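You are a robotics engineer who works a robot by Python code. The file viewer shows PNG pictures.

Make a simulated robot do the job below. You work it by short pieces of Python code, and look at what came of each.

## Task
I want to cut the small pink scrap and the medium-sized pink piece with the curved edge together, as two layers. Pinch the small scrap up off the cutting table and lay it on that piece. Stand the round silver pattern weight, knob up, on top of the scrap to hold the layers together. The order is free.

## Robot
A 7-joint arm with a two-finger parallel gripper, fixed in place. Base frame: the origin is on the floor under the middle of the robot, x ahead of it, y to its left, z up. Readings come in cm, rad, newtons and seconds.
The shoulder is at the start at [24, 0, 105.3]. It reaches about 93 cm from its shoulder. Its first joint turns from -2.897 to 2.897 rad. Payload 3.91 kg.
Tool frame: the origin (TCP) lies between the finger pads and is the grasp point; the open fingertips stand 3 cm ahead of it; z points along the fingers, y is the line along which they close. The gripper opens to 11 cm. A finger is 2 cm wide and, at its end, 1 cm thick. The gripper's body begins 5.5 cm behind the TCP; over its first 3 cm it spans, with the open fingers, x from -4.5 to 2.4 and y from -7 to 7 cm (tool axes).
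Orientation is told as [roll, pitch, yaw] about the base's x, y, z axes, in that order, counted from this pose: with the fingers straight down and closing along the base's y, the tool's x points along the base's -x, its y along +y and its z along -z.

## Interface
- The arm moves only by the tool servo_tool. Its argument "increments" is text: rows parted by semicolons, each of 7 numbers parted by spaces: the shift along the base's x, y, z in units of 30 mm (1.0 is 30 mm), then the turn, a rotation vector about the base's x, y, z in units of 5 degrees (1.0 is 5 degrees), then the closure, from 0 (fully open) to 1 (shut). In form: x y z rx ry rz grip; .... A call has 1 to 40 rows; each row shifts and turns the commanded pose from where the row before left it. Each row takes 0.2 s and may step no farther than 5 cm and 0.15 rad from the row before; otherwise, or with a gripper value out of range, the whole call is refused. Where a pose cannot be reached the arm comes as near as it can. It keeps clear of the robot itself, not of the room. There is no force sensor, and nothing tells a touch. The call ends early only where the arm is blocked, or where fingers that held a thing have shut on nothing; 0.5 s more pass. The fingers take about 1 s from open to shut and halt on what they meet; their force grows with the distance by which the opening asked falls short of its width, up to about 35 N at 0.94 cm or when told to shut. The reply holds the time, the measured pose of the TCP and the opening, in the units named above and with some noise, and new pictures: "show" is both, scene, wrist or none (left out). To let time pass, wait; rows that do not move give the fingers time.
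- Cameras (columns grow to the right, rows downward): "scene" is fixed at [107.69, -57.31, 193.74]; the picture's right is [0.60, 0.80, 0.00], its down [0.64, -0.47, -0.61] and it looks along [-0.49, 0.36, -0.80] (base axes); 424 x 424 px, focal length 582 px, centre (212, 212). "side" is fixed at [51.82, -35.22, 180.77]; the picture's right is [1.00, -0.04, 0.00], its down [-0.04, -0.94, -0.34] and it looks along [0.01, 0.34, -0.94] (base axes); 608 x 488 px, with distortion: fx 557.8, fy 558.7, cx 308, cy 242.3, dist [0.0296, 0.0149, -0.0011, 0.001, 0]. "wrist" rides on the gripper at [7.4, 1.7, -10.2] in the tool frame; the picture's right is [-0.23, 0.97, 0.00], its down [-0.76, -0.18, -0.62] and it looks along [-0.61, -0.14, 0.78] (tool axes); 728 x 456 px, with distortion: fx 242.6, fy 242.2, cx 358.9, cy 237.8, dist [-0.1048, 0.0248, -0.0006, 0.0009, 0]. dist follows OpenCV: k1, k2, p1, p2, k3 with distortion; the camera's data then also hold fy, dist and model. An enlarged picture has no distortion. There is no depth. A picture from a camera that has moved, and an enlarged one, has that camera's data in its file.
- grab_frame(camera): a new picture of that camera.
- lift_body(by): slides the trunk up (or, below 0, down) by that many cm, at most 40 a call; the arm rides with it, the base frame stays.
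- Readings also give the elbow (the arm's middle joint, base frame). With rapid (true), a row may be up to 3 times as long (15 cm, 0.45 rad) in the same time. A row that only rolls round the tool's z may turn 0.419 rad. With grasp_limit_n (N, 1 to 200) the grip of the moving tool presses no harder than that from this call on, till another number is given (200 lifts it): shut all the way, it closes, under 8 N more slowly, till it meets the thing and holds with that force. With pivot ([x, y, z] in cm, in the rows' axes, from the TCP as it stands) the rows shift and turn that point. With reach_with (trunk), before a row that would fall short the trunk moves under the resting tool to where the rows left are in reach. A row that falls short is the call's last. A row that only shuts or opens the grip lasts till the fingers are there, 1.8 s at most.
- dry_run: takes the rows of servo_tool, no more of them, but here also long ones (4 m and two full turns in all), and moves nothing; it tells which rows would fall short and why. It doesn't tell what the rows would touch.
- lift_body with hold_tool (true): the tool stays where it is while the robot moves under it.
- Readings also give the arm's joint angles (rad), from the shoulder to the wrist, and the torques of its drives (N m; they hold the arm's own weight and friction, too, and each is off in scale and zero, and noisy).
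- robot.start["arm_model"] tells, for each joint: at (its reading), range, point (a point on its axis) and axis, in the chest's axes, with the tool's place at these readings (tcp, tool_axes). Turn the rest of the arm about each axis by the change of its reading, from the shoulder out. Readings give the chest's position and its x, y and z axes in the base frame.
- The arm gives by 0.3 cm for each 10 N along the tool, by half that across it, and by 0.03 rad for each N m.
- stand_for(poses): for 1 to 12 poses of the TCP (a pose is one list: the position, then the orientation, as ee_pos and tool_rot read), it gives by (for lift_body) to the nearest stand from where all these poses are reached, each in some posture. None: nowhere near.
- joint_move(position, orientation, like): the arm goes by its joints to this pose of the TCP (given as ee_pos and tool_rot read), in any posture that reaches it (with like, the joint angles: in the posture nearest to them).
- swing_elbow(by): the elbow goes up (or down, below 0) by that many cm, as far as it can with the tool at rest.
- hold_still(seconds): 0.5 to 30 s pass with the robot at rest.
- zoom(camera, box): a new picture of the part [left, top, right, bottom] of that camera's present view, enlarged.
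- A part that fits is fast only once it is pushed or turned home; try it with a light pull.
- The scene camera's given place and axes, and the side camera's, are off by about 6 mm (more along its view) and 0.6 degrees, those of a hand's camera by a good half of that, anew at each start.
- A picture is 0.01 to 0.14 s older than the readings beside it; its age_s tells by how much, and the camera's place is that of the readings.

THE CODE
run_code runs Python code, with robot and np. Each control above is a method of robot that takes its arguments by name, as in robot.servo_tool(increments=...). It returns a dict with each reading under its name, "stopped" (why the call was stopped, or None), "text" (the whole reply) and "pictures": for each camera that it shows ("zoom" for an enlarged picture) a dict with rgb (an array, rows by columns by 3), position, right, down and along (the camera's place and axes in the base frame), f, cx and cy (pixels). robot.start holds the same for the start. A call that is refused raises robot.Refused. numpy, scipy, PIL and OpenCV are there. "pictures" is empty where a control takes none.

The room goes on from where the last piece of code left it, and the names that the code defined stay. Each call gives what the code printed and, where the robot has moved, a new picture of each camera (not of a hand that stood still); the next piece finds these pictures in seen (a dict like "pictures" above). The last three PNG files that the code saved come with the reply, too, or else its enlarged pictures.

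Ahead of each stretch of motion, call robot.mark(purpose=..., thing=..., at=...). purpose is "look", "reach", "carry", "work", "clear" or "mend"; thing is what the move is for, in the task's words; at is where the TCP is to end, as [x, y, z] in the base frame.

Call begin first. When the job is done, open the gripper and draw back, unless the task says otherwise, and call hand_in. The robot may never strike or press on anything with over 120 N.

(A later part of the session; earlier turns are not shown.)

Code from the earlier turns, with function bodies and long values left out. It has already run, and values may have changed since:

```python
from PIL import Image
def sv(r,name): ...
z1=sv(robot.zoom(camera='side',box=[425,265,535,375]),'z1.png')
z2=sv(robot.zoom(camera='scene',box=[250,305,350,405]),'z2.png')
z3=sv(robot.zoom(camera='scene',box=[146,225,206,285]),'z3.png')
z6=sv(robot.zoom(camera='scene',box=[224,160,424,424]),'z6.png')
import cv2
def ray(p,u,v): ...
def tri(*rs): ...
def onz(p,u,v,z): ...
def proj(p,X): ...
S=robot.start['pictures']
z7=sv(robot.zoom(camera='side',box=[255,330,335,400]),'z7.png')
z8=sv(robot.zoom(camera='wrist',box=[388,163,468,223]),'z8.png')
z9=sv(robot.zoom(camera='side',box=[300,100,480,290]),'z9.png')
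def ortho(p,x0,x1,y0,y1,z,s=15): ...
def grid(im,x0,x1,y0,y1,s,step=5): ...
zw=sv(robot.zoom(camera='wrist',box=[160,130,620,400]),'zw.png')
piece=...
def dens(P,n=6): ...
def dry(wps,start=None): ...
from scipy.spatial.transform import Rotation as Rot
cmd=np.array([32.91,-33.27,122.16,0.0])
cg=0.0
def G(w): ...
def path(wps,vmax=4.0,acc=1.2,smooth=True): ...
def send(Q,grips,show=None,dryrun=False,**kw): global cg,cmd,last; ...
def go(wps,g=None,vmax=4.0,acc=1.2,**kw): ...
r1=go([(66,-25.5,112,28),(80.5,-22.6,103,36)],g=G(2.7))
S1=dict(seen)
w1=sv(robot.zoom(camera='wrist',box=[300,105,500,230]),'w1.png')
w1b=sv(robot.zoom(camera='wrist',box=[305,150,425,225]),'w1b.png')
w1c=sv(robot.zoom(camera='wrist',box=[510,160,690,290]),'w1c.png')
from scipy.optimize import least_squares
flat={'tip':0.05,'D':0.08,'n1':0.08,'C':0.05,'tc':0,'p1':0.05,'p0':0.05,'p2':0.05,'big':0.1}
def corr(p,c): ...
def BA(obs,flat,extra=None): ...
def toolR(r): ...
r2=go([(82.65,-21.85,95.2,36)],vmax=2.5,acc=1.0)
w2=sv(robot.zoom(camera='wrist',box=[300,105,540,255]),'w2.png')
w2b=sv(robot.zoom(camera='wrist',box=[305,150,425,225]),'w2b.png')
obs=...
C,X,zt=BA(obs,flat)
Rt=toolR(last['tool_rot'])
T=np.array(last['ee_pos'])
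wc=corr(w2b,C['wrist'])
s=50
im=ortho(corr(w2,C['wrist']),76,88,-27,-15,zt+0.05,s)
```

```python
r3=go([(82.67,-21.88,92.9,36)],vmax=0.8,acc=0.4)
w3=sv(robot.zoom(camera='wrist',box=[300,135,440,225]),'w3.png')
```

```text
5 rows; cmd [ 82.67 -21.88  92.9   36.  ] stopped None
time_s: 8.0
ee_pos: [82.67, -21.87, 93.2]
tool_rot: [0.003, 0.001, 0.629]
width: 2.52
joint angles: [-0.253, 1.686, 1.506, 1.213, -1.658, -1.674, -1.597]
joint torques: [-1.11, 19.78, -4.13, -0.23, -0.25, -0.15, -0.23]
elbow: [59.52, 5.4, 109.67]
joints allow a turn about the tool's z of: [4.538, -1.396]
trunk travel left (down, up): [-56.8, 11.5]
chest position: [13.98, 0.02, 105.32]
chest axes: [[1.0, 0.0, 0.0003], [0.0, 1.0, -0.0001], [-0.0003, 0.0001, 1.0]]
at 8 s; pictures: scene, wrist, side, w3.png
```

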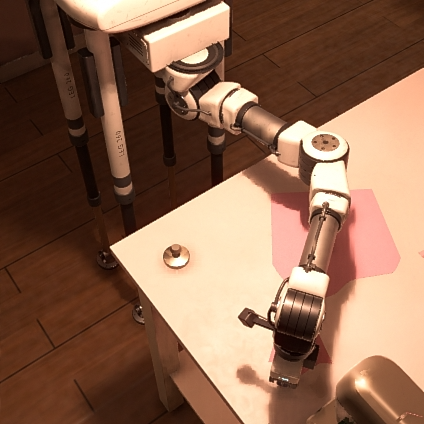

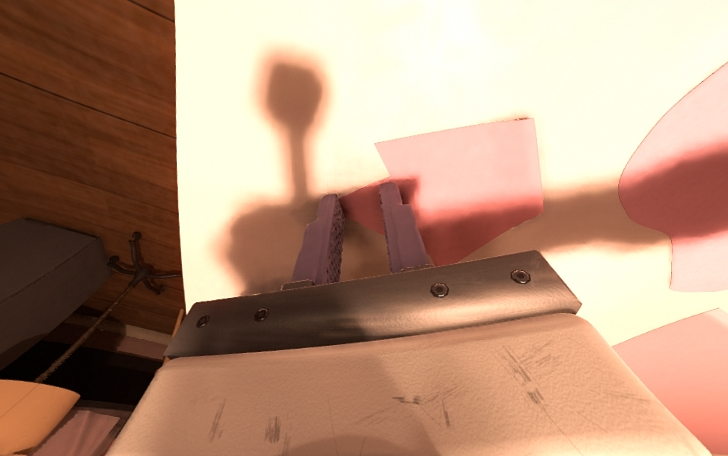

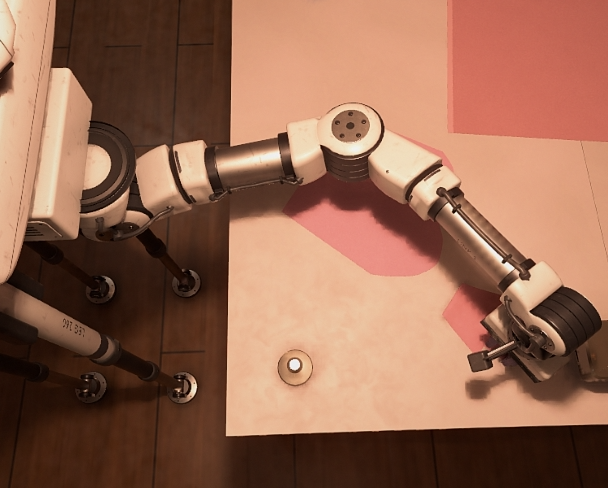

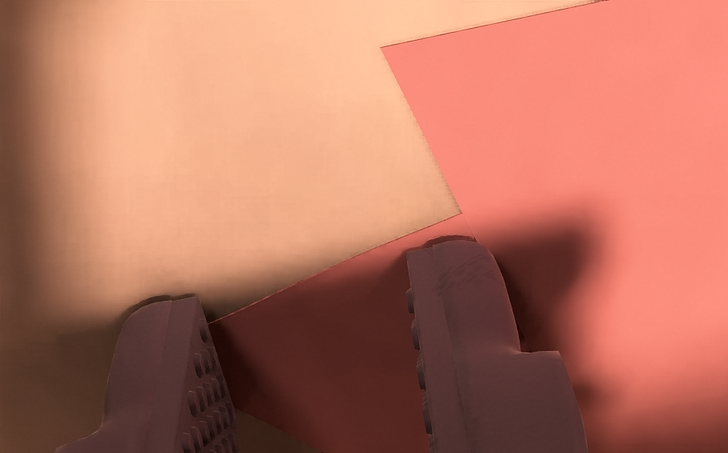

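```python
r=robot.grab_frame(camera='wrist');print(r.keys(), r['text'])
print([robot.grab_frame(camera='wrist')['pictures']['wrist']['position'] for i in range(4)], w3['position'], w2['position'], w2b['position'])
obs+=[('D','wrist',w3,380,46.5),('n1','wrist',w3,462,212.5)]
C,X,zt=BA(obs,flat)
s3=sv(robot.zoom(camera='side',box=[470,325,540,385]),'s3.png')
```

```text
dict_keys(['stopped', 'text', 'taken', 'pictures']) taken
[array([ 75.66, -24.9 , 103.38]), array([ 75.66, -24.9 , 103.38]), array([ 75.66, -24.9 , 103.38]), array([ 75.66, -24.9 , 103.38])] [ 75.66 -24.9  103.38] [ 75.76 -24.58 105.54] [ 75.76 -24.58 105.54]
cost 69.42810469913783 table 89.64904600860771 +- 0.29624607170997885
side [-0.23 -0.1   0.06] [-0.1  -0.23 -0.3 ]
scene [ 0.13 -0.1   0.15] [-0.16 -0.08 -0.1 ]
wrist [-0.12 -0.24 -0.38] [ 0.14 -0.24 -0.43]
{'A': array([ 73.95, -15.68,  90.4 ]), 'C': array([ 86.19, -13.16,  89.69]), 'D': array([ 78.82, -22.69,  89.72]), 'big': array([79.12, 18.48, 89.74]), 'knob': array([ 49.73, -23.56,  94.01]), 'n1': array([ 80.22, -20.9 ,  89.72]), 'p0': array([48.12,  3.69, 89.7 ]), 'p1': array([60.82, 23.3 , 89.69]), 'p2': array([77.74, 14.59, 89.72]), 'tc': array([ 38.76, -33.37,  89.65]), 'tip': array([ 84.05, -24.25,  89.72])}
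at 8 s; pictures: s3.png
```

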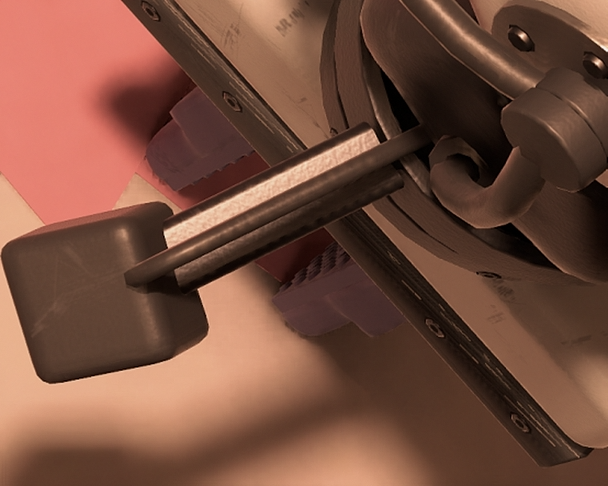

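```python
obs=obs[:-2]
C,X,zt=BA(obs,flat)
am=robot.start['arm_model']
def fk(r,jac=False):
    q=np.array(r['joint angles'])-am['at']
    R=np.eye(3);t=np.zeros(3);ax=[];pt=[]
    for a,p,d in zip(am['axis'],am['point'],q):
        a=np.array(a)/np.linalg.norm(a);p=np.array(p)
        ax.append(R@a);pt.append(R@p+t)
        Ri=Rot.from_rotvec(a*d).as_matrix()
        t=R@(p-Ri@p)+t;R=R@Ri
    P=R@am['tcp']+t
    if jac: return np.array([np.cross(a,P-p) for a,p in zip(ax,pt)])/100
    return P, Rot.from_matrix(R@np.array(am['tool_axes']).T@np.diag([-1,1,-1])).as_euler('xyz')*1000
for r in (r1,r2,r3): print(fk(r),r['ee_pos'])
print(fk(r3,True))
w3b=sv(robot.zoom(camera='wrist',box=[350,100,570,240]),'w3b.png')
```

```text
cost 9.196757299541487 table 90.10538534595037 +- 0.29956143168435445
side [-0.14 -0.1   0.11] [ 0.05 -0.23 -0.22]
scene [ 0.06 -0.14  0.46] [-0.07  0.05 -0.07]
wrist [-0.12 -0.15 -0.44] [ 0.    0.05 -0.21]
{'A': array([ 73.97, -15.52,  90.57]), 'C': array([ 86.1 , -13.06,  90.15]), 'D': array([ 78.76, -22.47,  90.18]), 'big': array([79.12, 18.49, 90.2 ]), 'knob': array([ 49.81, -23.36,  94.39]), 'n1': array([ 80.14, -20.76,  90.18]), 'p0': array([48.25,  3.82, 90.15]), 'p1': array([60.91, 23.34, 90.15]), 'p2': array([77.74, 14.6 , 90.18]), 'tc': array([ 38.88, -33.11,  90.11]), 'tip': array([ 83.92, -24.12,  90.16])}
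(array([ 66.54, -22.62,  -2.33]), array([  0.6 ,   1.75, 630.04])) [80.54, -22.6, 103.13]
(array([ 68.69, -21.73, -10.11]), array([  1.14,  -0.37, 631.6 ])) [82.74, -21.83, 95.19]
(array([ 68.61, -21.92, -12.21]), array([  2.55,   1.44, 628.77])) [82.67, -21.87, 93.2]
[[-0.22 -0.59 -0.  ]
 [ 0.12  0.03  0.51]
 [-0.01  0.18 -0.36]
 [-0.27 -0.21 -0.03]
 [ 0.17  0.12 -0.  ]
 [ 0.12 -0.17 -0.  ]
 [ 0.   -0.   -0.  ]]
at 8 s; pictures: w3b.png
```

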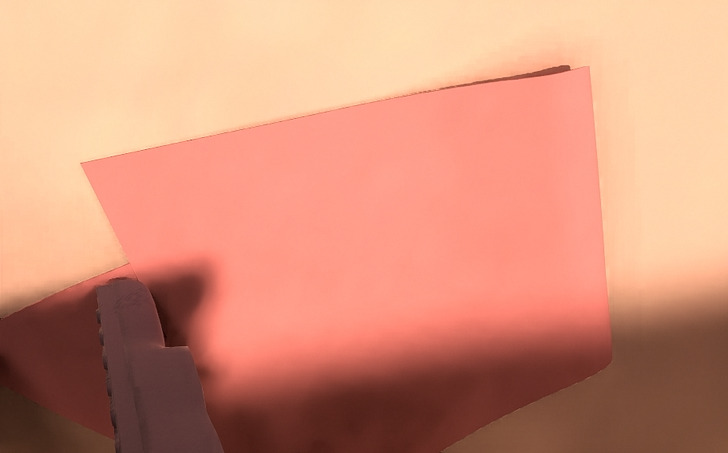

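```python
robot.mark(purpose='work',thing='small pink scrap',at=[82.67,-21.88,93.1])
q=np.array([82.67,-21.88,92.75,36])
g0=cg
r4=send([q]*7,[g0,G(2.0),G(1.3),G(0.6),1,1,1])
w4=sv(robot.zoom(camera='wrist',box=[300,150,420,225]),'w4.png')
s4=sv(robot.zoom(camera='side',box=[470,325,540,385]),'s4.png')
```

```text
7 rows; cmd [ 82.67 -21.88  92.75  36.  ] stopped None
time_s: 15.1
ee_pos: [82.46, -21.86, 93.04]
tool_rot: [-0.005, -0.003, 0.63]
width: 0.0
joint angles: [-0.258, 1.684, 1.504, 1.225, -1.653, -1.669, -1.602]
joint torques: [-1.35, 17.44, -2.77, -0.42, -0.13, -0.17, -0.18]
elbow: [59.38, 5.96, 109.49]
joints allow a turn about the tool's z of: [4.538, -1.396]
trunk travel left (down, up): [-56.8, 11.5]
chest position: [13.97, 0.02, 105.32]
chest axes: [[1.0, 0.0, 0.0006], [0.0, 1.0, -0.0001], [-0.0006, 0.0001, 1.0]]
at 15 s; pictures: scene, wrist, side, w4.png, s4.png
```

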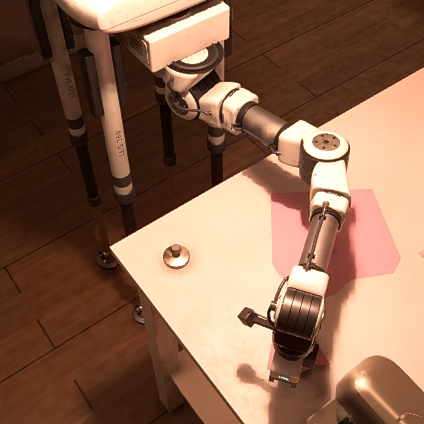

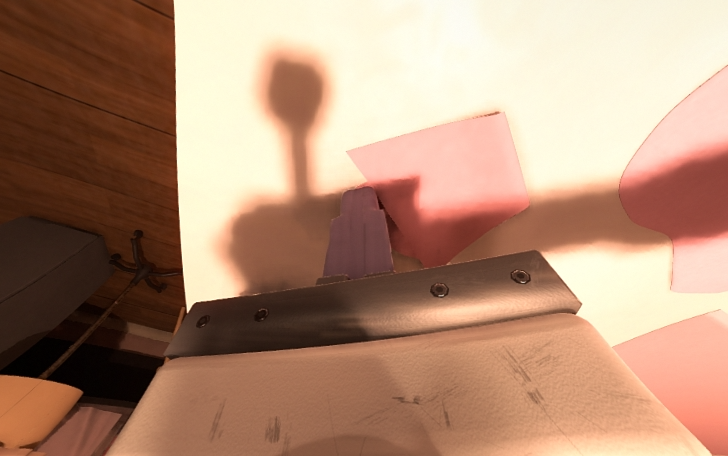

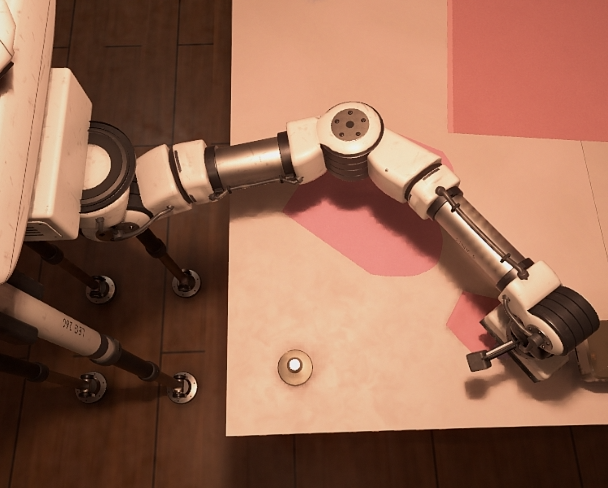

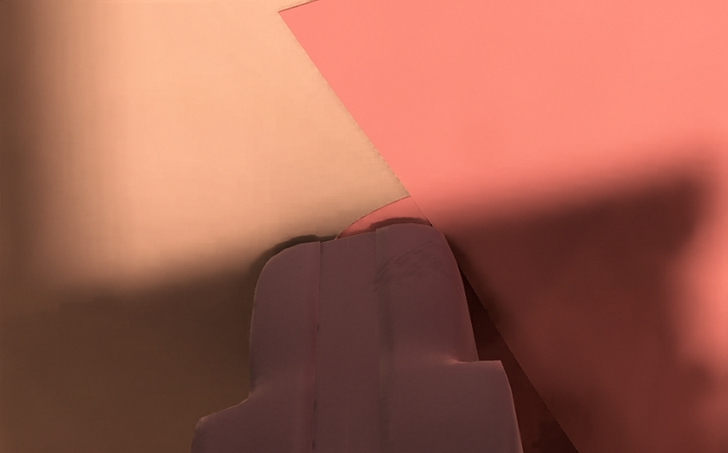

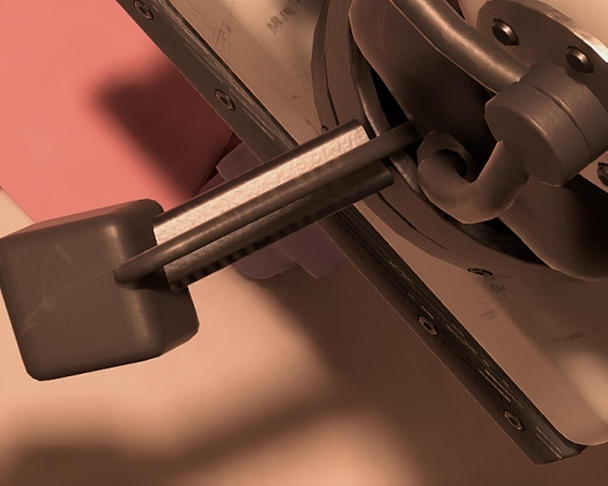

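```python
robot.mark(purpose='carry',thing='small pink scrap',at=[70.5,-3.5,93.8])
r5=go([(82.5,-21.7,95,36),(81.3,-20.5,99.5,37)],vmax=2.0,acc=0.6)
w5=sv(robot.zoom(camera='wrist',box=[280,100,520,250]),'w5.png')
```

```text
7 rows; cmd [ 81.3 -20.5  99.5  37. ] stopped None
time_s: 16.9
ee_pos: [81.18, -20.48, 99.61]
tool_rot: [0.003, -0.002, 0.647]
width: 0.0
joint angles: [-0.291, 1.778, 1.447, 1.243, -1.728, -1.758, -1.625]
joint torques: [-1.1, 20.29, -4.86, -0.94, -0.22, -0.19, -0.21]
elbow: [58.67, 6.99, 112.75]
joints allow a turn about the tool's z of: [4.538, -1.396]
trunk travel left (down, up): [-56.8, 11.5]
chest position: [14.04, 0.01, 105.18]
chest axes: [[1.0, 0.0, 0.0001], [0.0, 1.0, -0.0001], [-0.0001, 0.0001, 1.0]]
at 17 s; pictures: scene, wrist, side, w5.png
```

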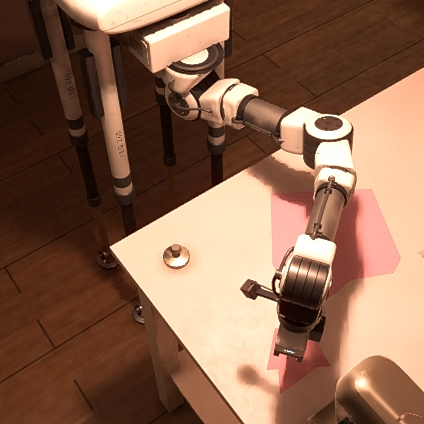

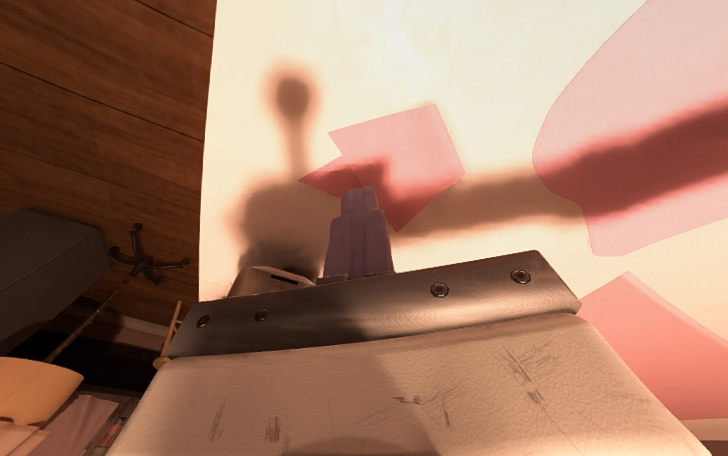

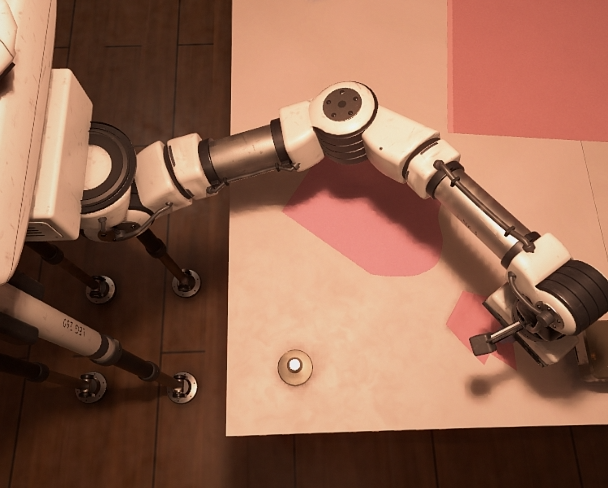

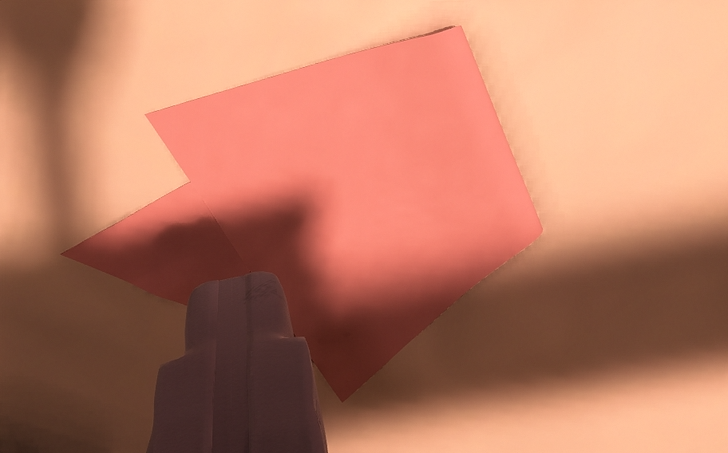

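```python
zt=90.1
w5c=corr(w5,C['wrist'])
P5={k:onz(w5c,*uv,zt+h) for k,(uv,h) in {'tip':((61,254),.05),'n1':((190,181),.08),'D':((145,114),.08),'A':((461,26),.45),'B':((543,231),.45),'C':((343,402),.05)}.items()}
print(P5)
w4c=corr(w4,C['wrist'])
print('after closing D',onz(w4c,278,12,zt+.08),'n1',onz(w4c,411,196,zt+.08))
T4=np.array(r4['ee_pos']);R4=toolR(r4['tool_rot'])
for uv in[(411,196),(380,206),(355,220),(337,237)]: print(R4.T@(onz(w4c,*uv,zt+.05)-T4))
a=sv(robot.zoom(camera='wrist',box=[395,88,455,126]),'a.png')
b=sv(robot.zoom(camera='side',box=[440,290,500,345]),'b.png')
c=sv(robot.zoom(camera='wrist',box=[290,125,400,200]),'c.png')
```

```text
{'tip': array([ 84.92, -24.92,  90.15]), 'n1': array([ 81.11, -22.06,  90.18]), 'D': array([ 79.88, -23.89,  90.18]), 'A': array([ 74.52, -17.28,  90.55]), 'B': array([ 78.03, -11.76,  90.55]), 'C': array([ 86.43, -13.86,  90.15])}
after closing D [ 79.76 -23.92  90.18] n1 [ 80.96 -22.    90.18]
[1.29 0.78 2.88]
[1.25 0.45 2.88]
[1.15 0.16 2.89]
[ 1.   -0.06  2.89]
at 17 s; pictures: a.png, b.png, c.png
```

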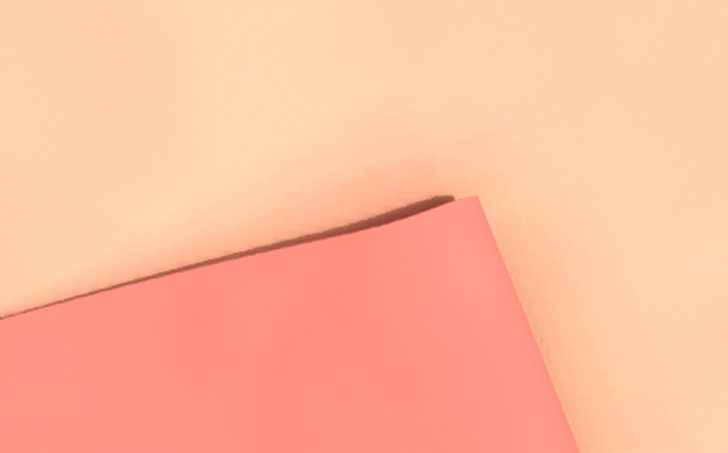

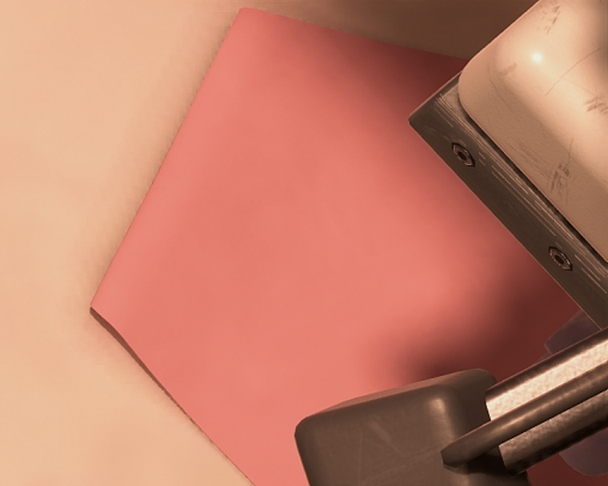

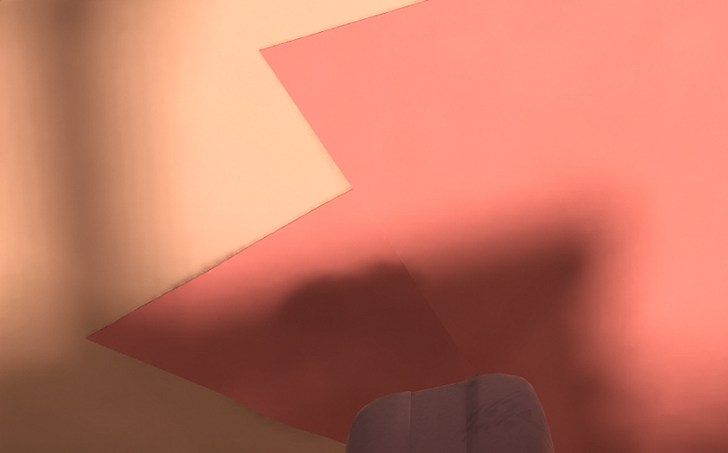

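```python
cc=corr(c,C['wrist'])
print([onz(cc,*uv,zt+.05) for uv in[(86,338),(200,384),(345,443),(353,188),(259,49)]])
robot.mark(purpose='mend',thing='small pink scrap',at=[84.35,-21.3,93.1])
r6=go([(83.6,-21.1,97.2,10),(84.35,-21.3,94.8,0)],g=G(4.6),vmax=4.0,acc=1.5)
w6=sv(robot.zoom(camera='wrist',box=[270,100,490,240]),'w6.png')
```

```text
[array([ 84.94, -24.94,  90.15]), array([ 84.97, -23.1 ,  90.15]), array([ 85.02, -20.64,  90.15]), array([ 81.12, -22.05,  90.15]), array([ 79.89, -23.9 ,  90.15])]
8 rows; cmd [ 84.35 -21.3   94.8    0.  ] stopped None
time_s: 18.9
ee_pos: [84.34, -21.27, 94.89]
tool_rot: [-0.001, 0.003, -0.002]
width: 4.59
joint angles: [-0.227, 1.698, 1.478, 1.119, -1.648, -1.712, -0.902]
joint torques: [-1.17, 21.47, -4.48, -0.13, -0.16, -0.1, -0.23]
elbow: [59.38, 4.46, 110.29]
joints allow a turn about the tool's z of: [3.84, -2.094]
trunk travel left (down, up): [-56.8, 11.5]
chest position: [14.0, -0.11, 105.35]
chest axes: [[1.0, 0.0, -0.0001], [0.0, 1.0, 0.0], [0.0001, 0.0, 1.0]]
at 19 s; pictures: scene, wrist, side, w6.png
```

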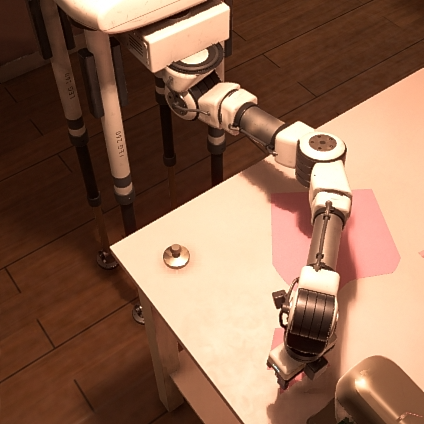

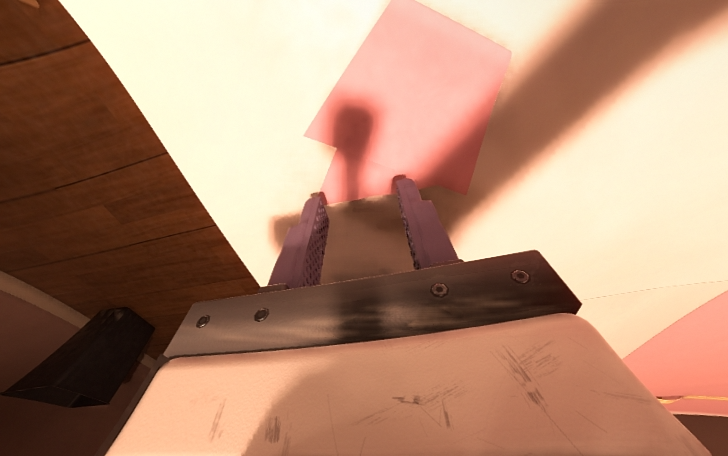

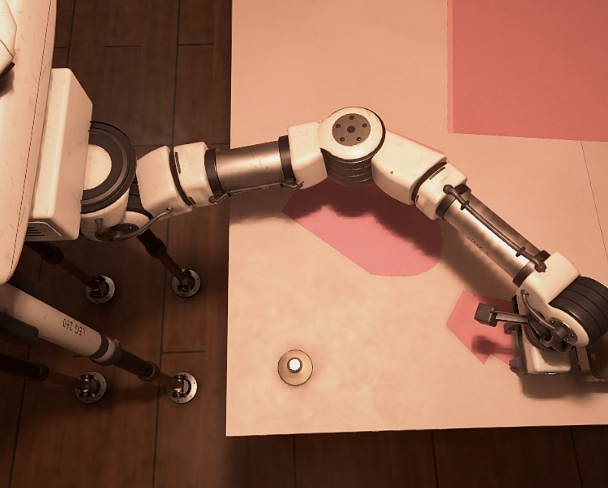

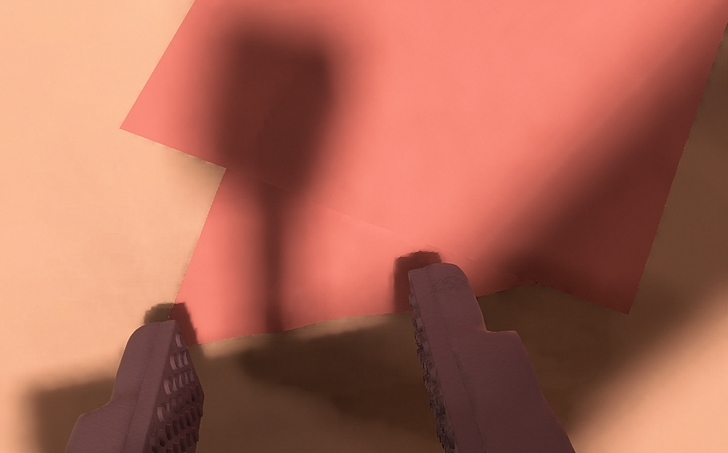

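```python
Rt=toolR(last['tool_rot']);T=np.array(last['ee_pos'])
w6c=corr(w6,C['wrist'])
for k,uv in {'D':(120,128),'n1':(226,168),'C':(629,314),'n2':(535,284),'e1':(200,344),'e2':(400,311)}.items():
    P=onz(w6c,*uv,zt+.05);print(k,P,Rt.T@(P-T))
for uv in[(174,319),(140,325),(409,270),(455,265)]: print(Rt.T@(onz(w6c,*uv,T[2]-3)-T))
s=50
im=ortho(w6c,77,89,-27,-13,zt+0.05,s)
for sy in(-1,1):
    pts=[T+Rt@np.array([x,sy*y+0.2,0]) for x,y in[(.9,2.4),(.9,3.15),(-.9,3.15),(-.9,2.4)]]
    cv2.polylines(im,[np.int32([((p[0]-77)*s,(-13-p[1])*s) for p in pts])],True,(0,255,0),1)
cv2.line(im,*[(int((p[0]-77)*s),int((-13-p[1])*s)) for p in (onz(w6c,120,128,zt+.05),onz(w6c,629,314,zt+.05))],(0,0,255),1)
Image.fromarray(im).save('o1.png')
a=sv(robot.zoom(camera='wrist',box=[305,150,415,220]),'a.png')
```

```text
D [ 79.78 -23.87  90.15] [ 4.54 -2.61  4.76]
n1 [ 80.99 -22.07  90.15] [ 3.34 -0.8   4.75]
C [ 86.24 -13.99  90.15] [-1.9   7.29  4.73]
n2 [ 84.99 -16.07  90.15] [-0.65  5.21  4.73]
e1 [ 84.77 -23.82  90.15] [-0.45 -2.55  4.74]
e2 [ 84.98 -19.09  90.15] [-0.65  2.18  4.74]
[ 1.17 -2.4   3.01]
[ 1.19 -3.13  3.01]
[1.16 2.42 3.  ]
[1.07 3.3  3.  ]
at 19 s; pictures: o1.png, a.png
```

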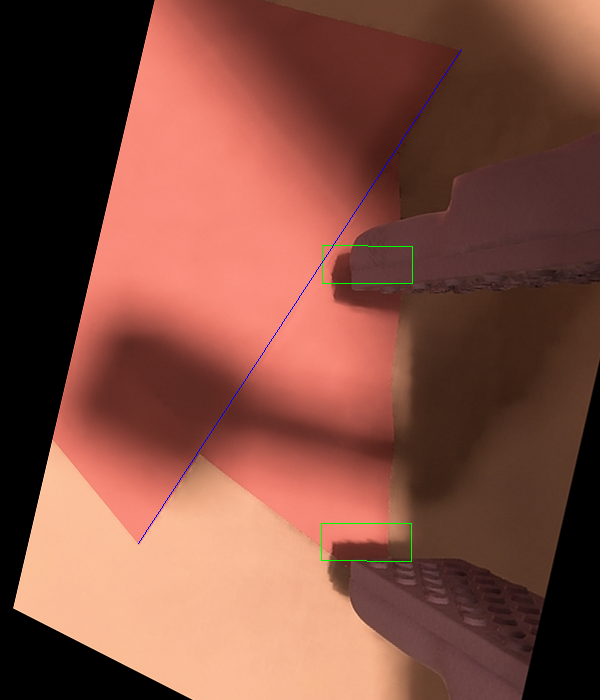

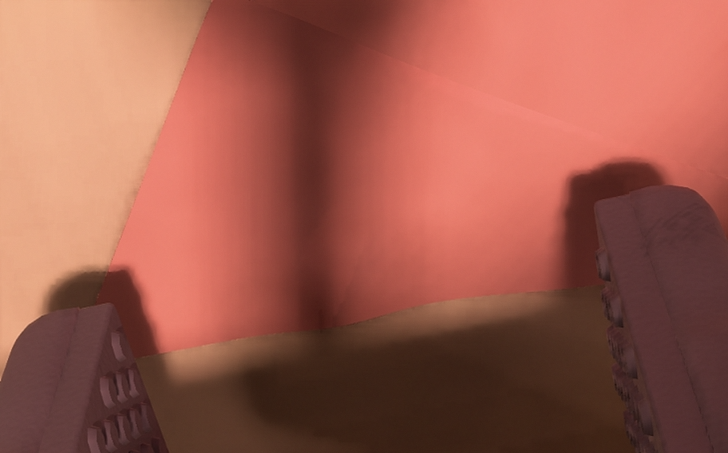

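```python
Q=list(path([(84.35,-21.3,92.8,0)],0.8,0.4));n=len(Q)
gs=[cg]*n+[cg]+[G(w) for w in(4.1,3.6,3.1,2.6,2.1,1.6)]
Q+= [Q[-1]]*7
r7=send(Q,gs)
a=sv(robot.zoom(camera='wrist',box=[305,145,425,225]),'a.png')
s4=sv(robot.zoom(camera='side',box=[475,315,545,375]),'s4.png')
```

```text
12 rows; cmd [ 84.35 -21.3   92.8    0.  ] stopped None
time_s: 27.1
ee_pos: [84.26, -21.24, 93.13]
tool_rot: [0.002, 0.002, 0.001]
width: 1.64
joint angles: [-0.23, 1.669, 1.485, 1.133, -1.625, -1.693, -0.911]
joint torques: [-0.9, 19.14, -3.3, -0.16, -0.2, -0.04, -0.18]
elbow: [59.46, 4.71, 109.19]
joints allow a turn about the tool's z of: [3.84, -2.094]
trunk travel left (down, up): [-56.8, 11.5]
chest position: [13.97, -0.1, 105.35]
chest axes: [[1.0, 0.0, 0.0004], [0.0, 1.0, -0.0001], [-0.0004, 0.0001, 1.0]]
at 27 s; pictures: scene, wrist, side, a.png, s4.png
```

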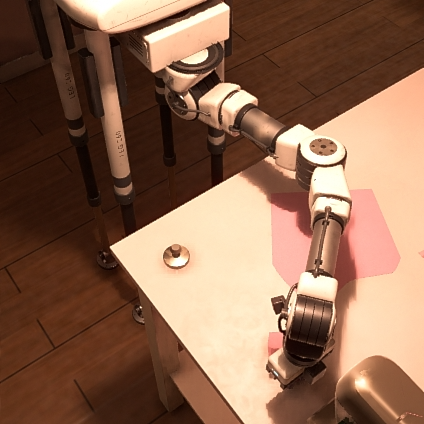

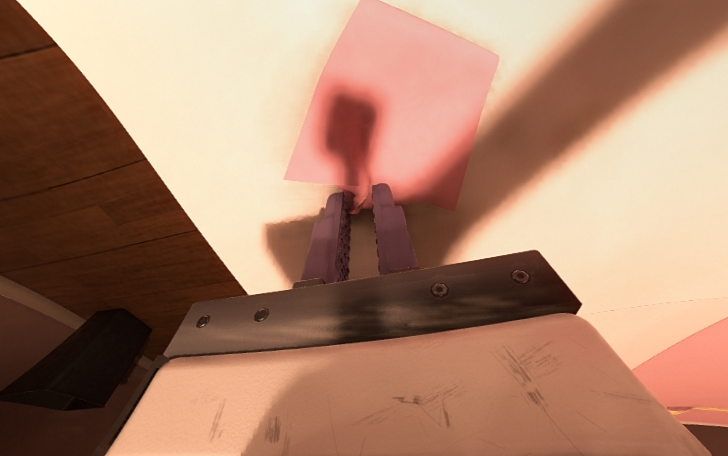

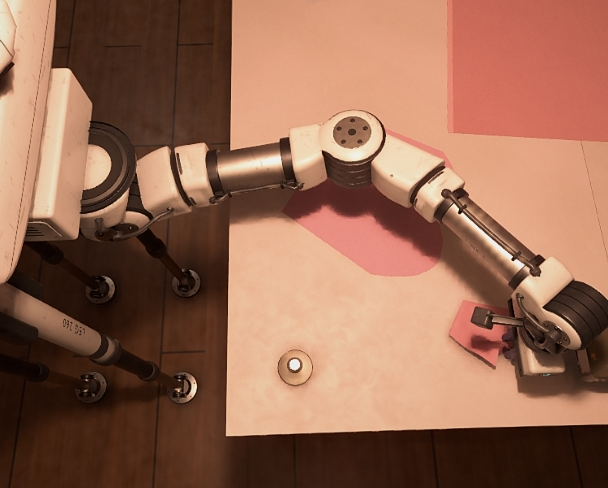

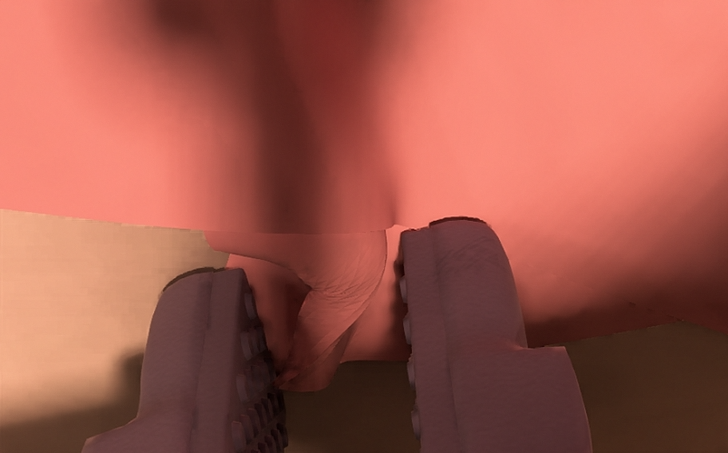

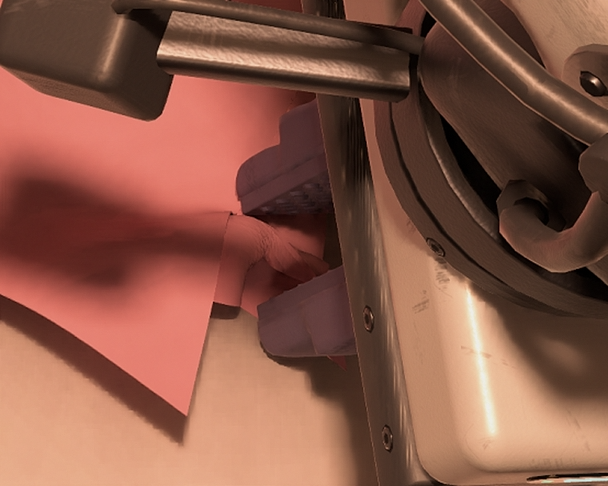

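```python
q=cmd.copy()
r8=send([q]*6,[G(1.1),G(0.6),1,1,1,1])
a=sv(robot.zoom(camera='wrist',box=[305,145,425,225]),'a.png')
s4=sv(robot.zoom(camera='side',box=[475,315,545,375]),'s4.png')
```

```text
6 rows; cmd [ 84.35 -21.3   92.8    0.  ] stopped None
time_s: 33.7
ee_pos: [84.37, -21.32, 93.19]
tool_rot: [0.003, -0.003, 0.003]
width: 0.16
joint angles: [-0.229, 1.67, 1.484, 1.133, -1.621, -1.691, -0.915]
joint torques: [-1.23, 18.66, -2.98, -0.34, -0.07, -0.17, -0.17]
elbow: [59.8, 4.69, 109.32]
joints allow a turn about the tool's z of: [3.84, -2.094]
trunk travel left (down, up): [-56.8, 11.5]
chest position: [13.96, -0.1, 105.36]
chest axes: [[1.0, 0.0, 0.0005], [0.0, 1.0, -0.0001], [-0.0005, 0.0001, 1.0]]
at 34 s; pictures: scene, wrist, side, a.png, s4.png
```

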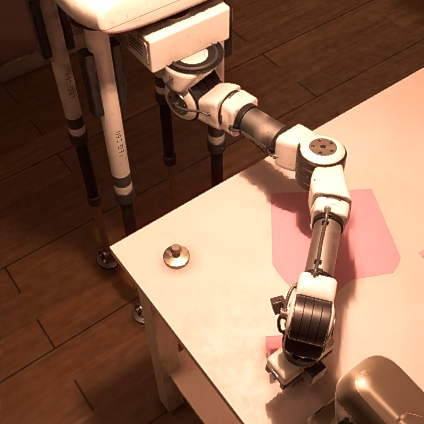

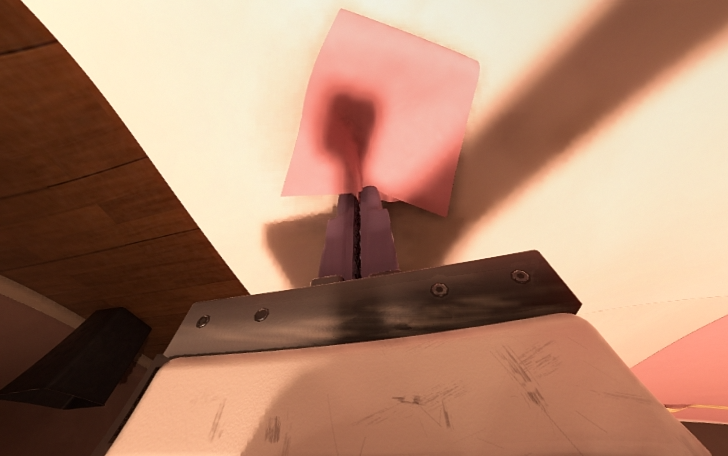

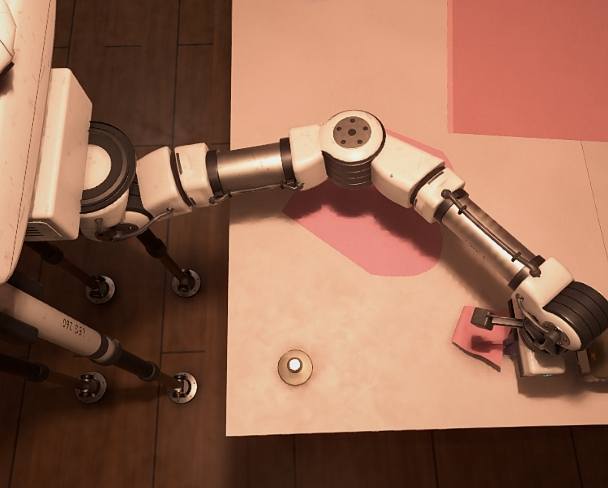

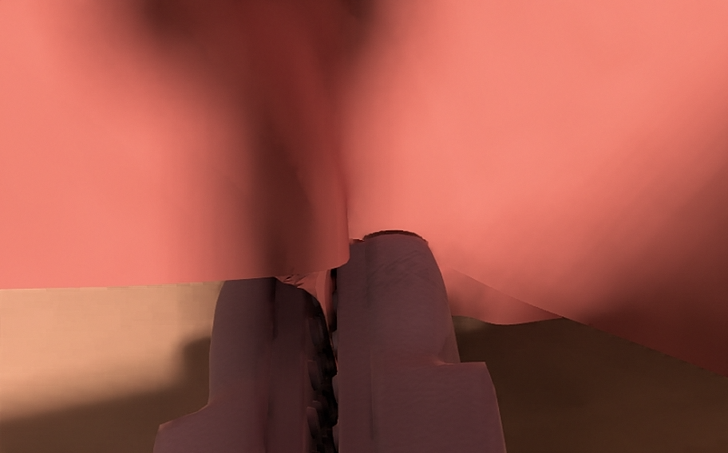

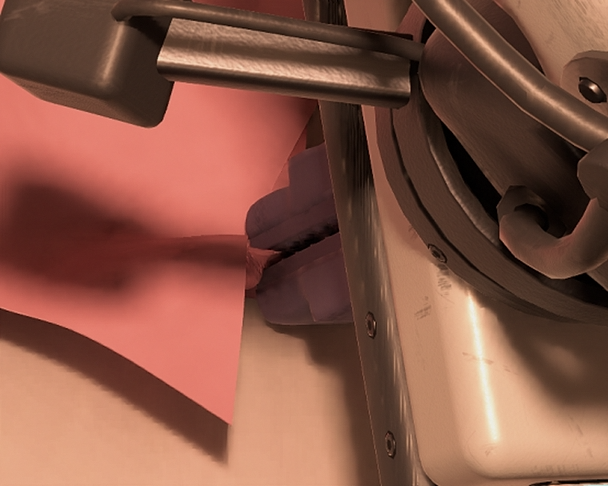

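```python
robot.mark(purpose='carry',thing='small pink scrap',at=[71.5,-2.5,93.8])
r9=go([(84.2,-21.25,95.5,0),(82,-20.3,104,0)],vmax=2.0,acc=0.5)
a=sv(robot.zoom(camera='wrist',box=[220,40,540,240]),'a.png')
s4=sv(robot.zoom(camera='side',box=[440,280,570,390]),'s4.png')
```

```text
10 rows; cmd [ 82.  -20.3 104.    0. ] stopped None
time_s: 36.0
ee_pos: [81.9, -20.23, 104.17]
tool_rot: [0.003, -0.001, 0.003]
width: 0.16
joint angles: [-0.257, 1.822, 1.393, 1.145, -1.73, -1.833, -0.934]
joint torques: [-0.81, 20.39, -4.23, -1.04, -0.24, -0.23, -0.13]
elbow: [58.59, 5.37, 114.85]
joints allow a turn about the tool's z of: [3.84, -2.094]
trunk travel left (down, up): [-56.8, 11.5]
chest position: [14.0, -0.11, 105.36]
chest axes: [[1.0, 0.0, 0.0001], [0.0, 1.0, 0.0], [-0.0001, 0.0, 1.0]]
at 37 s; pictures: scene, wrist, side, a.png, s4.png
```

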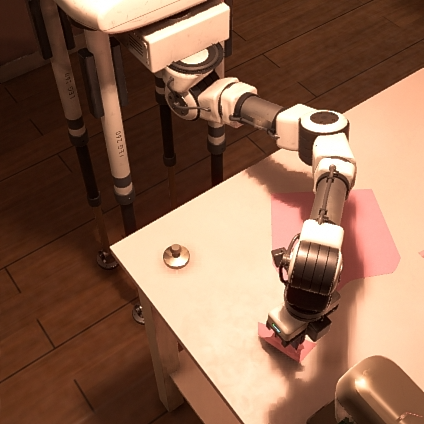

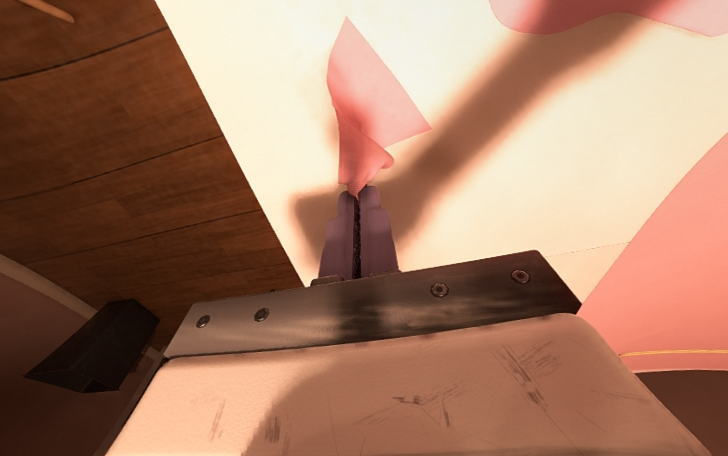

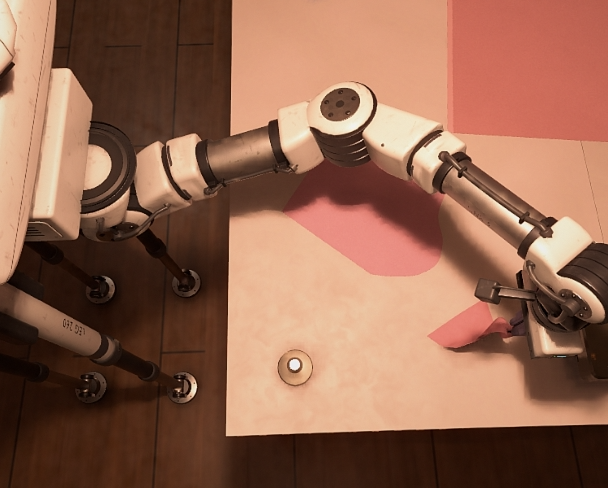

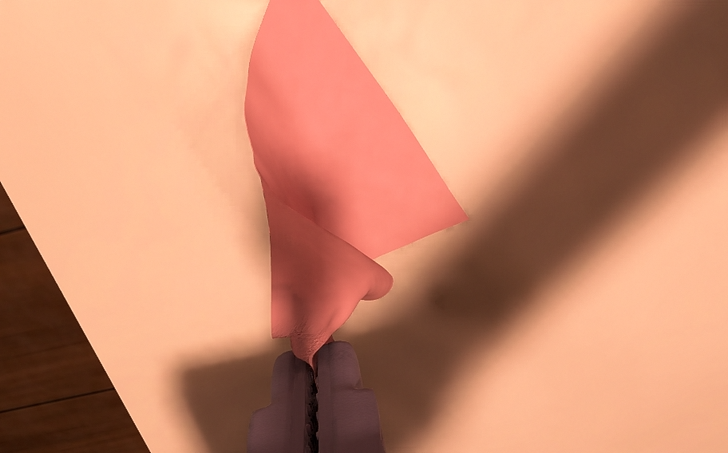

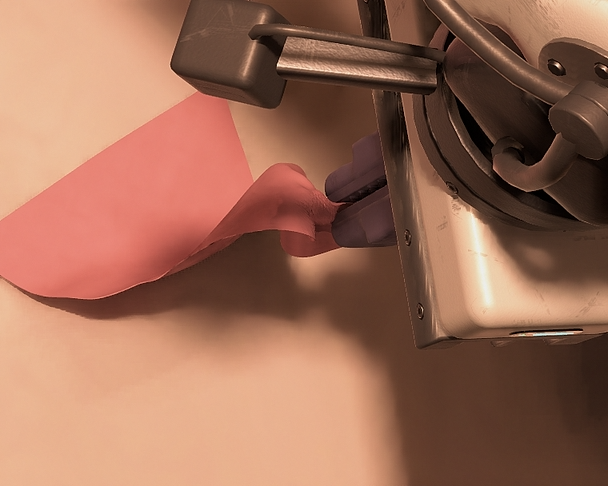

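```python
Wc=corr(seen['wrist'],C['wrist'])
Dp=onz(Wc,346,16,zt+.05);Cp=onz(Wc,431,128,zt+.05);print(Dp,Cp,np.linalg.norm(Cp-Dp),np.degrees(np.arctan2(*(Cp-Dp)[1::-1])))
wps=[(80.5,-19,112,0),(77,-14.5,116,3),(60,7.5,115.5,15)]
print(go(wps,vmax=2.5,acc=0.5,dryrun=True))
r10=go(wps,vmax=2.5,acc=0.5)
a=sv(robot.zoom(camera='wrist',box=[260,80,480,220]),'a.png')
s4=sv(robot.zoom(camera='side',box=[300,100,450,260]),'s4.png')
b=sv(robot.zoom(camera='scene',box=[260,110,400,250]),'b.png')
```

```text
[ 71.35 -18.96  90.15] [ 81.46 -13.06  90.15] 11.714060291310709 30.281742834521104
every row is in reach
23 rows; cmd [ 60.    7.5 115.5  15. ] stopped None
time_s: 41.8
ee_pos: [59.92, 7.49, 115.64]
tool_rot: [0.001, -0.002, 0.264]
width: 0.16
joint angles: [-1.262, 1.946, 0.967, 1.89, -2.159, -1.969, -1.133]
joint torques: [-1.11, 13.29, -3.28, -3.68, -0.14, -0.09, -0.24]
elbow: [36.49, 30.24, 120.21]
joints allow a turn about the tool's z of: [4.014, -0.349]
trunk travel left (down, up): [-56.8, 11.5]
chest position: [14.0, -0.11, 105.37]
chest axes: [[1.0, 0.0, 0.0], [0.0, 1.0, 0.0001], [0.0, -0.0001, 1.0]]
at 44 s; pictures: scene, wrist, side, a.png, s4.png, b.png
```

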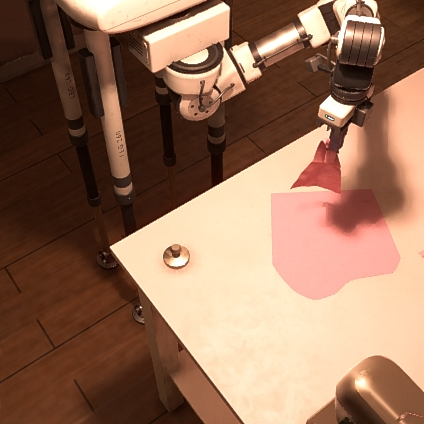

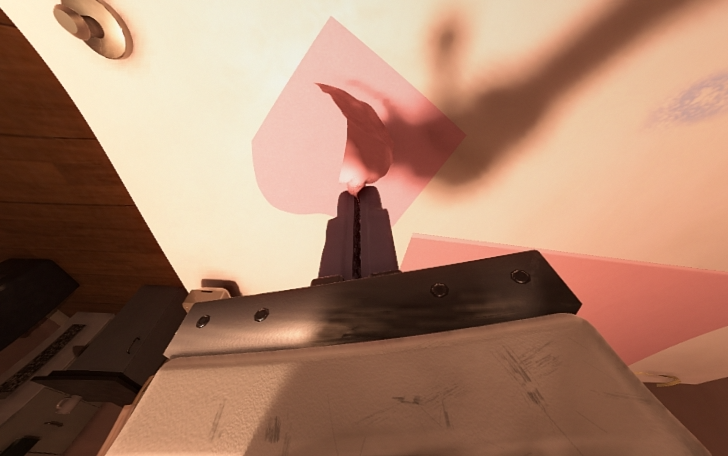

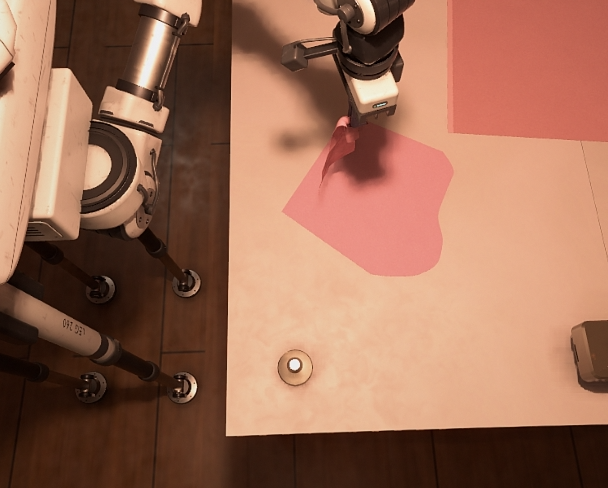

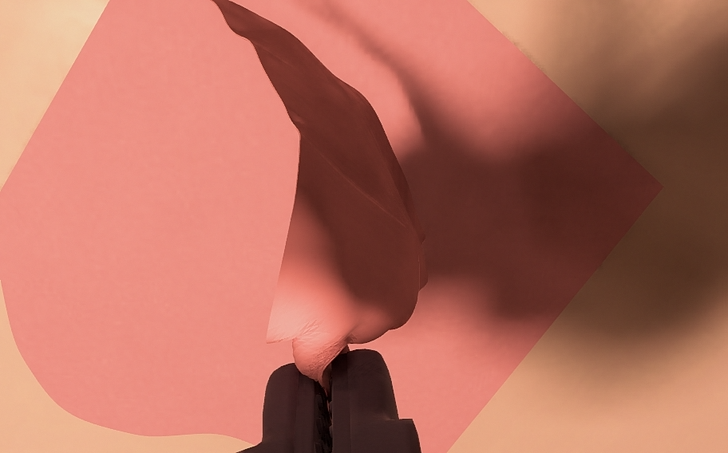

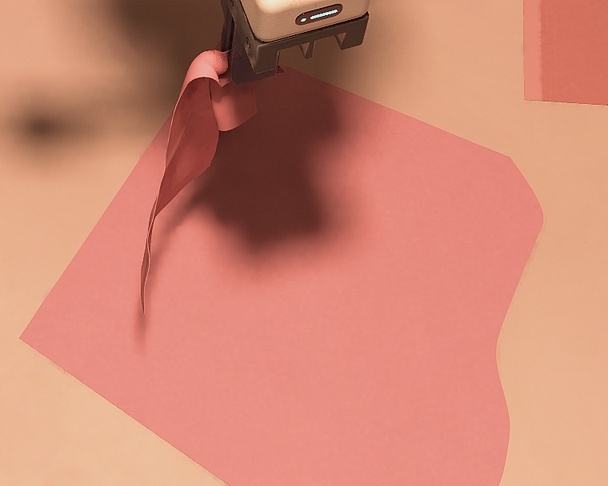

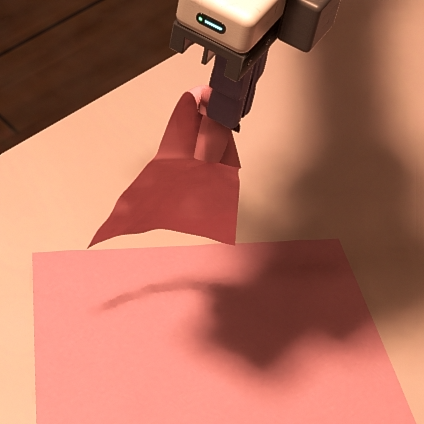

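```python
Wc=corr(seen['wrist'],C['wrist']);ac=corr(a,C['wrist']);sc=corr(s4,C['side']);bc=corr(b,C['scene'])
Dp,e=tri(ray(Wc,315,83),ray(sc,143,312),ray(bc,87,248));print('D',Dp,e)
for z in (91,92,93,94,95):
    P=onz(bc,235,245,z);print(z,P,np.linalg.norm(P-Dp),proj(ac,P),proj(sc,P))
print('mid')
for z in (92,93,94,95):
    P=onz(bc,160,229,z);print(z,P,proj(ac,P),proj(sc,P))
print('A',tri(ray(ac,300,133),ray(bc,158,158)), tri(ray(ac,300,133),ray(bc,158,158),ray(sc,165,165)))
print('n1',tri(ray(ac,267,342),ray(bc,194,93),ray(sc,219,82)))
print('hidden corner',tri(ray(bc,241,168),ray(sc,257,112)))
pcs=np.array([onz(corr(z6,C['scene']),*proj(z6,(x,y,90.9)),zt+.05)[:2] for x,y in piece],np.float32);print(pcs)
b2=sv(robot.zoom(camera='scene',box=[282,125,357,200]),'b2.png')
s5=sv(robot.zoom(camera='side',box=[300,105,390,195]),'s5.png')
```

```text
D [54.71  2.52 97.51] [np.float64(0.30109626006653184), np.float64(0.6036185372510636), np.float64(0.3974061439977623)]
91 [57.12 16.06 91.  ] 15.211054235284942 [531.87  89.32] [166.05 139.71]
92 [57.61 15.34 92.  ] 14.253414035148786 [517.55 106.26] [175.49 141.55]
93 [58.11 14.63 93.  ] 13.358246296062013 [502.76 123.76] [185.15 143.44]
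94 [58.6  13.92 94.  ] 12.538938084838554 [487.47 141.85] [195.03 145.38]
95 [59.09 13.2  95.  ] 11.811286306954798 [471.65 160.56] [205.16 147.36]
mid
92 [53.15 11.92 92.  ] [450.94 -31.26] [101.96 195.6 ]
93 [53.68 11.24 93.  ] [434.1  -12.91] [111.6  197.61]
94 [54.22 10.56 94.  ] [416.68   6.09] [121.46 199.68]
95 [54.75  9.88 95.  ] [398.63  25.77] [131.57 201.79]
A (array([ 56.04,   6.62, 105.94]), [np.float64(0.12329388021572531), np.float64(0.12329388021572617)]) (array([ 56.07,   6.52, 105.77]), [np.float64(0.21176975357880737), np.float64(0.18516390339333752), np.float64(0.2747141708099419)])
n1 (array([ 58.09,   6.22, 113.75]), [np.float64(0.15949544436809687), np.float64(0.21205344604354498), np.float64(0.30164211599696217)])
hidden corner (array([ 60.79,   8.55, 107.52]), [np.float64(0.47188781885841097), np.float64(0.471887818858415)])
[[48.14  3.83]
 [60.86 23.33]
 [77.63 14.62]
 [79.24 10.91]
 [75.73  3.07]
 [75.43  0.55]
 [75.73 -2.46]
 [74.53 -6.48]
 [72.23 -8.19]
 [68.71 -8.8 ]
 [62.9  -8.2 ]]
at 47 s; pictures: b2.png, s5.png
```

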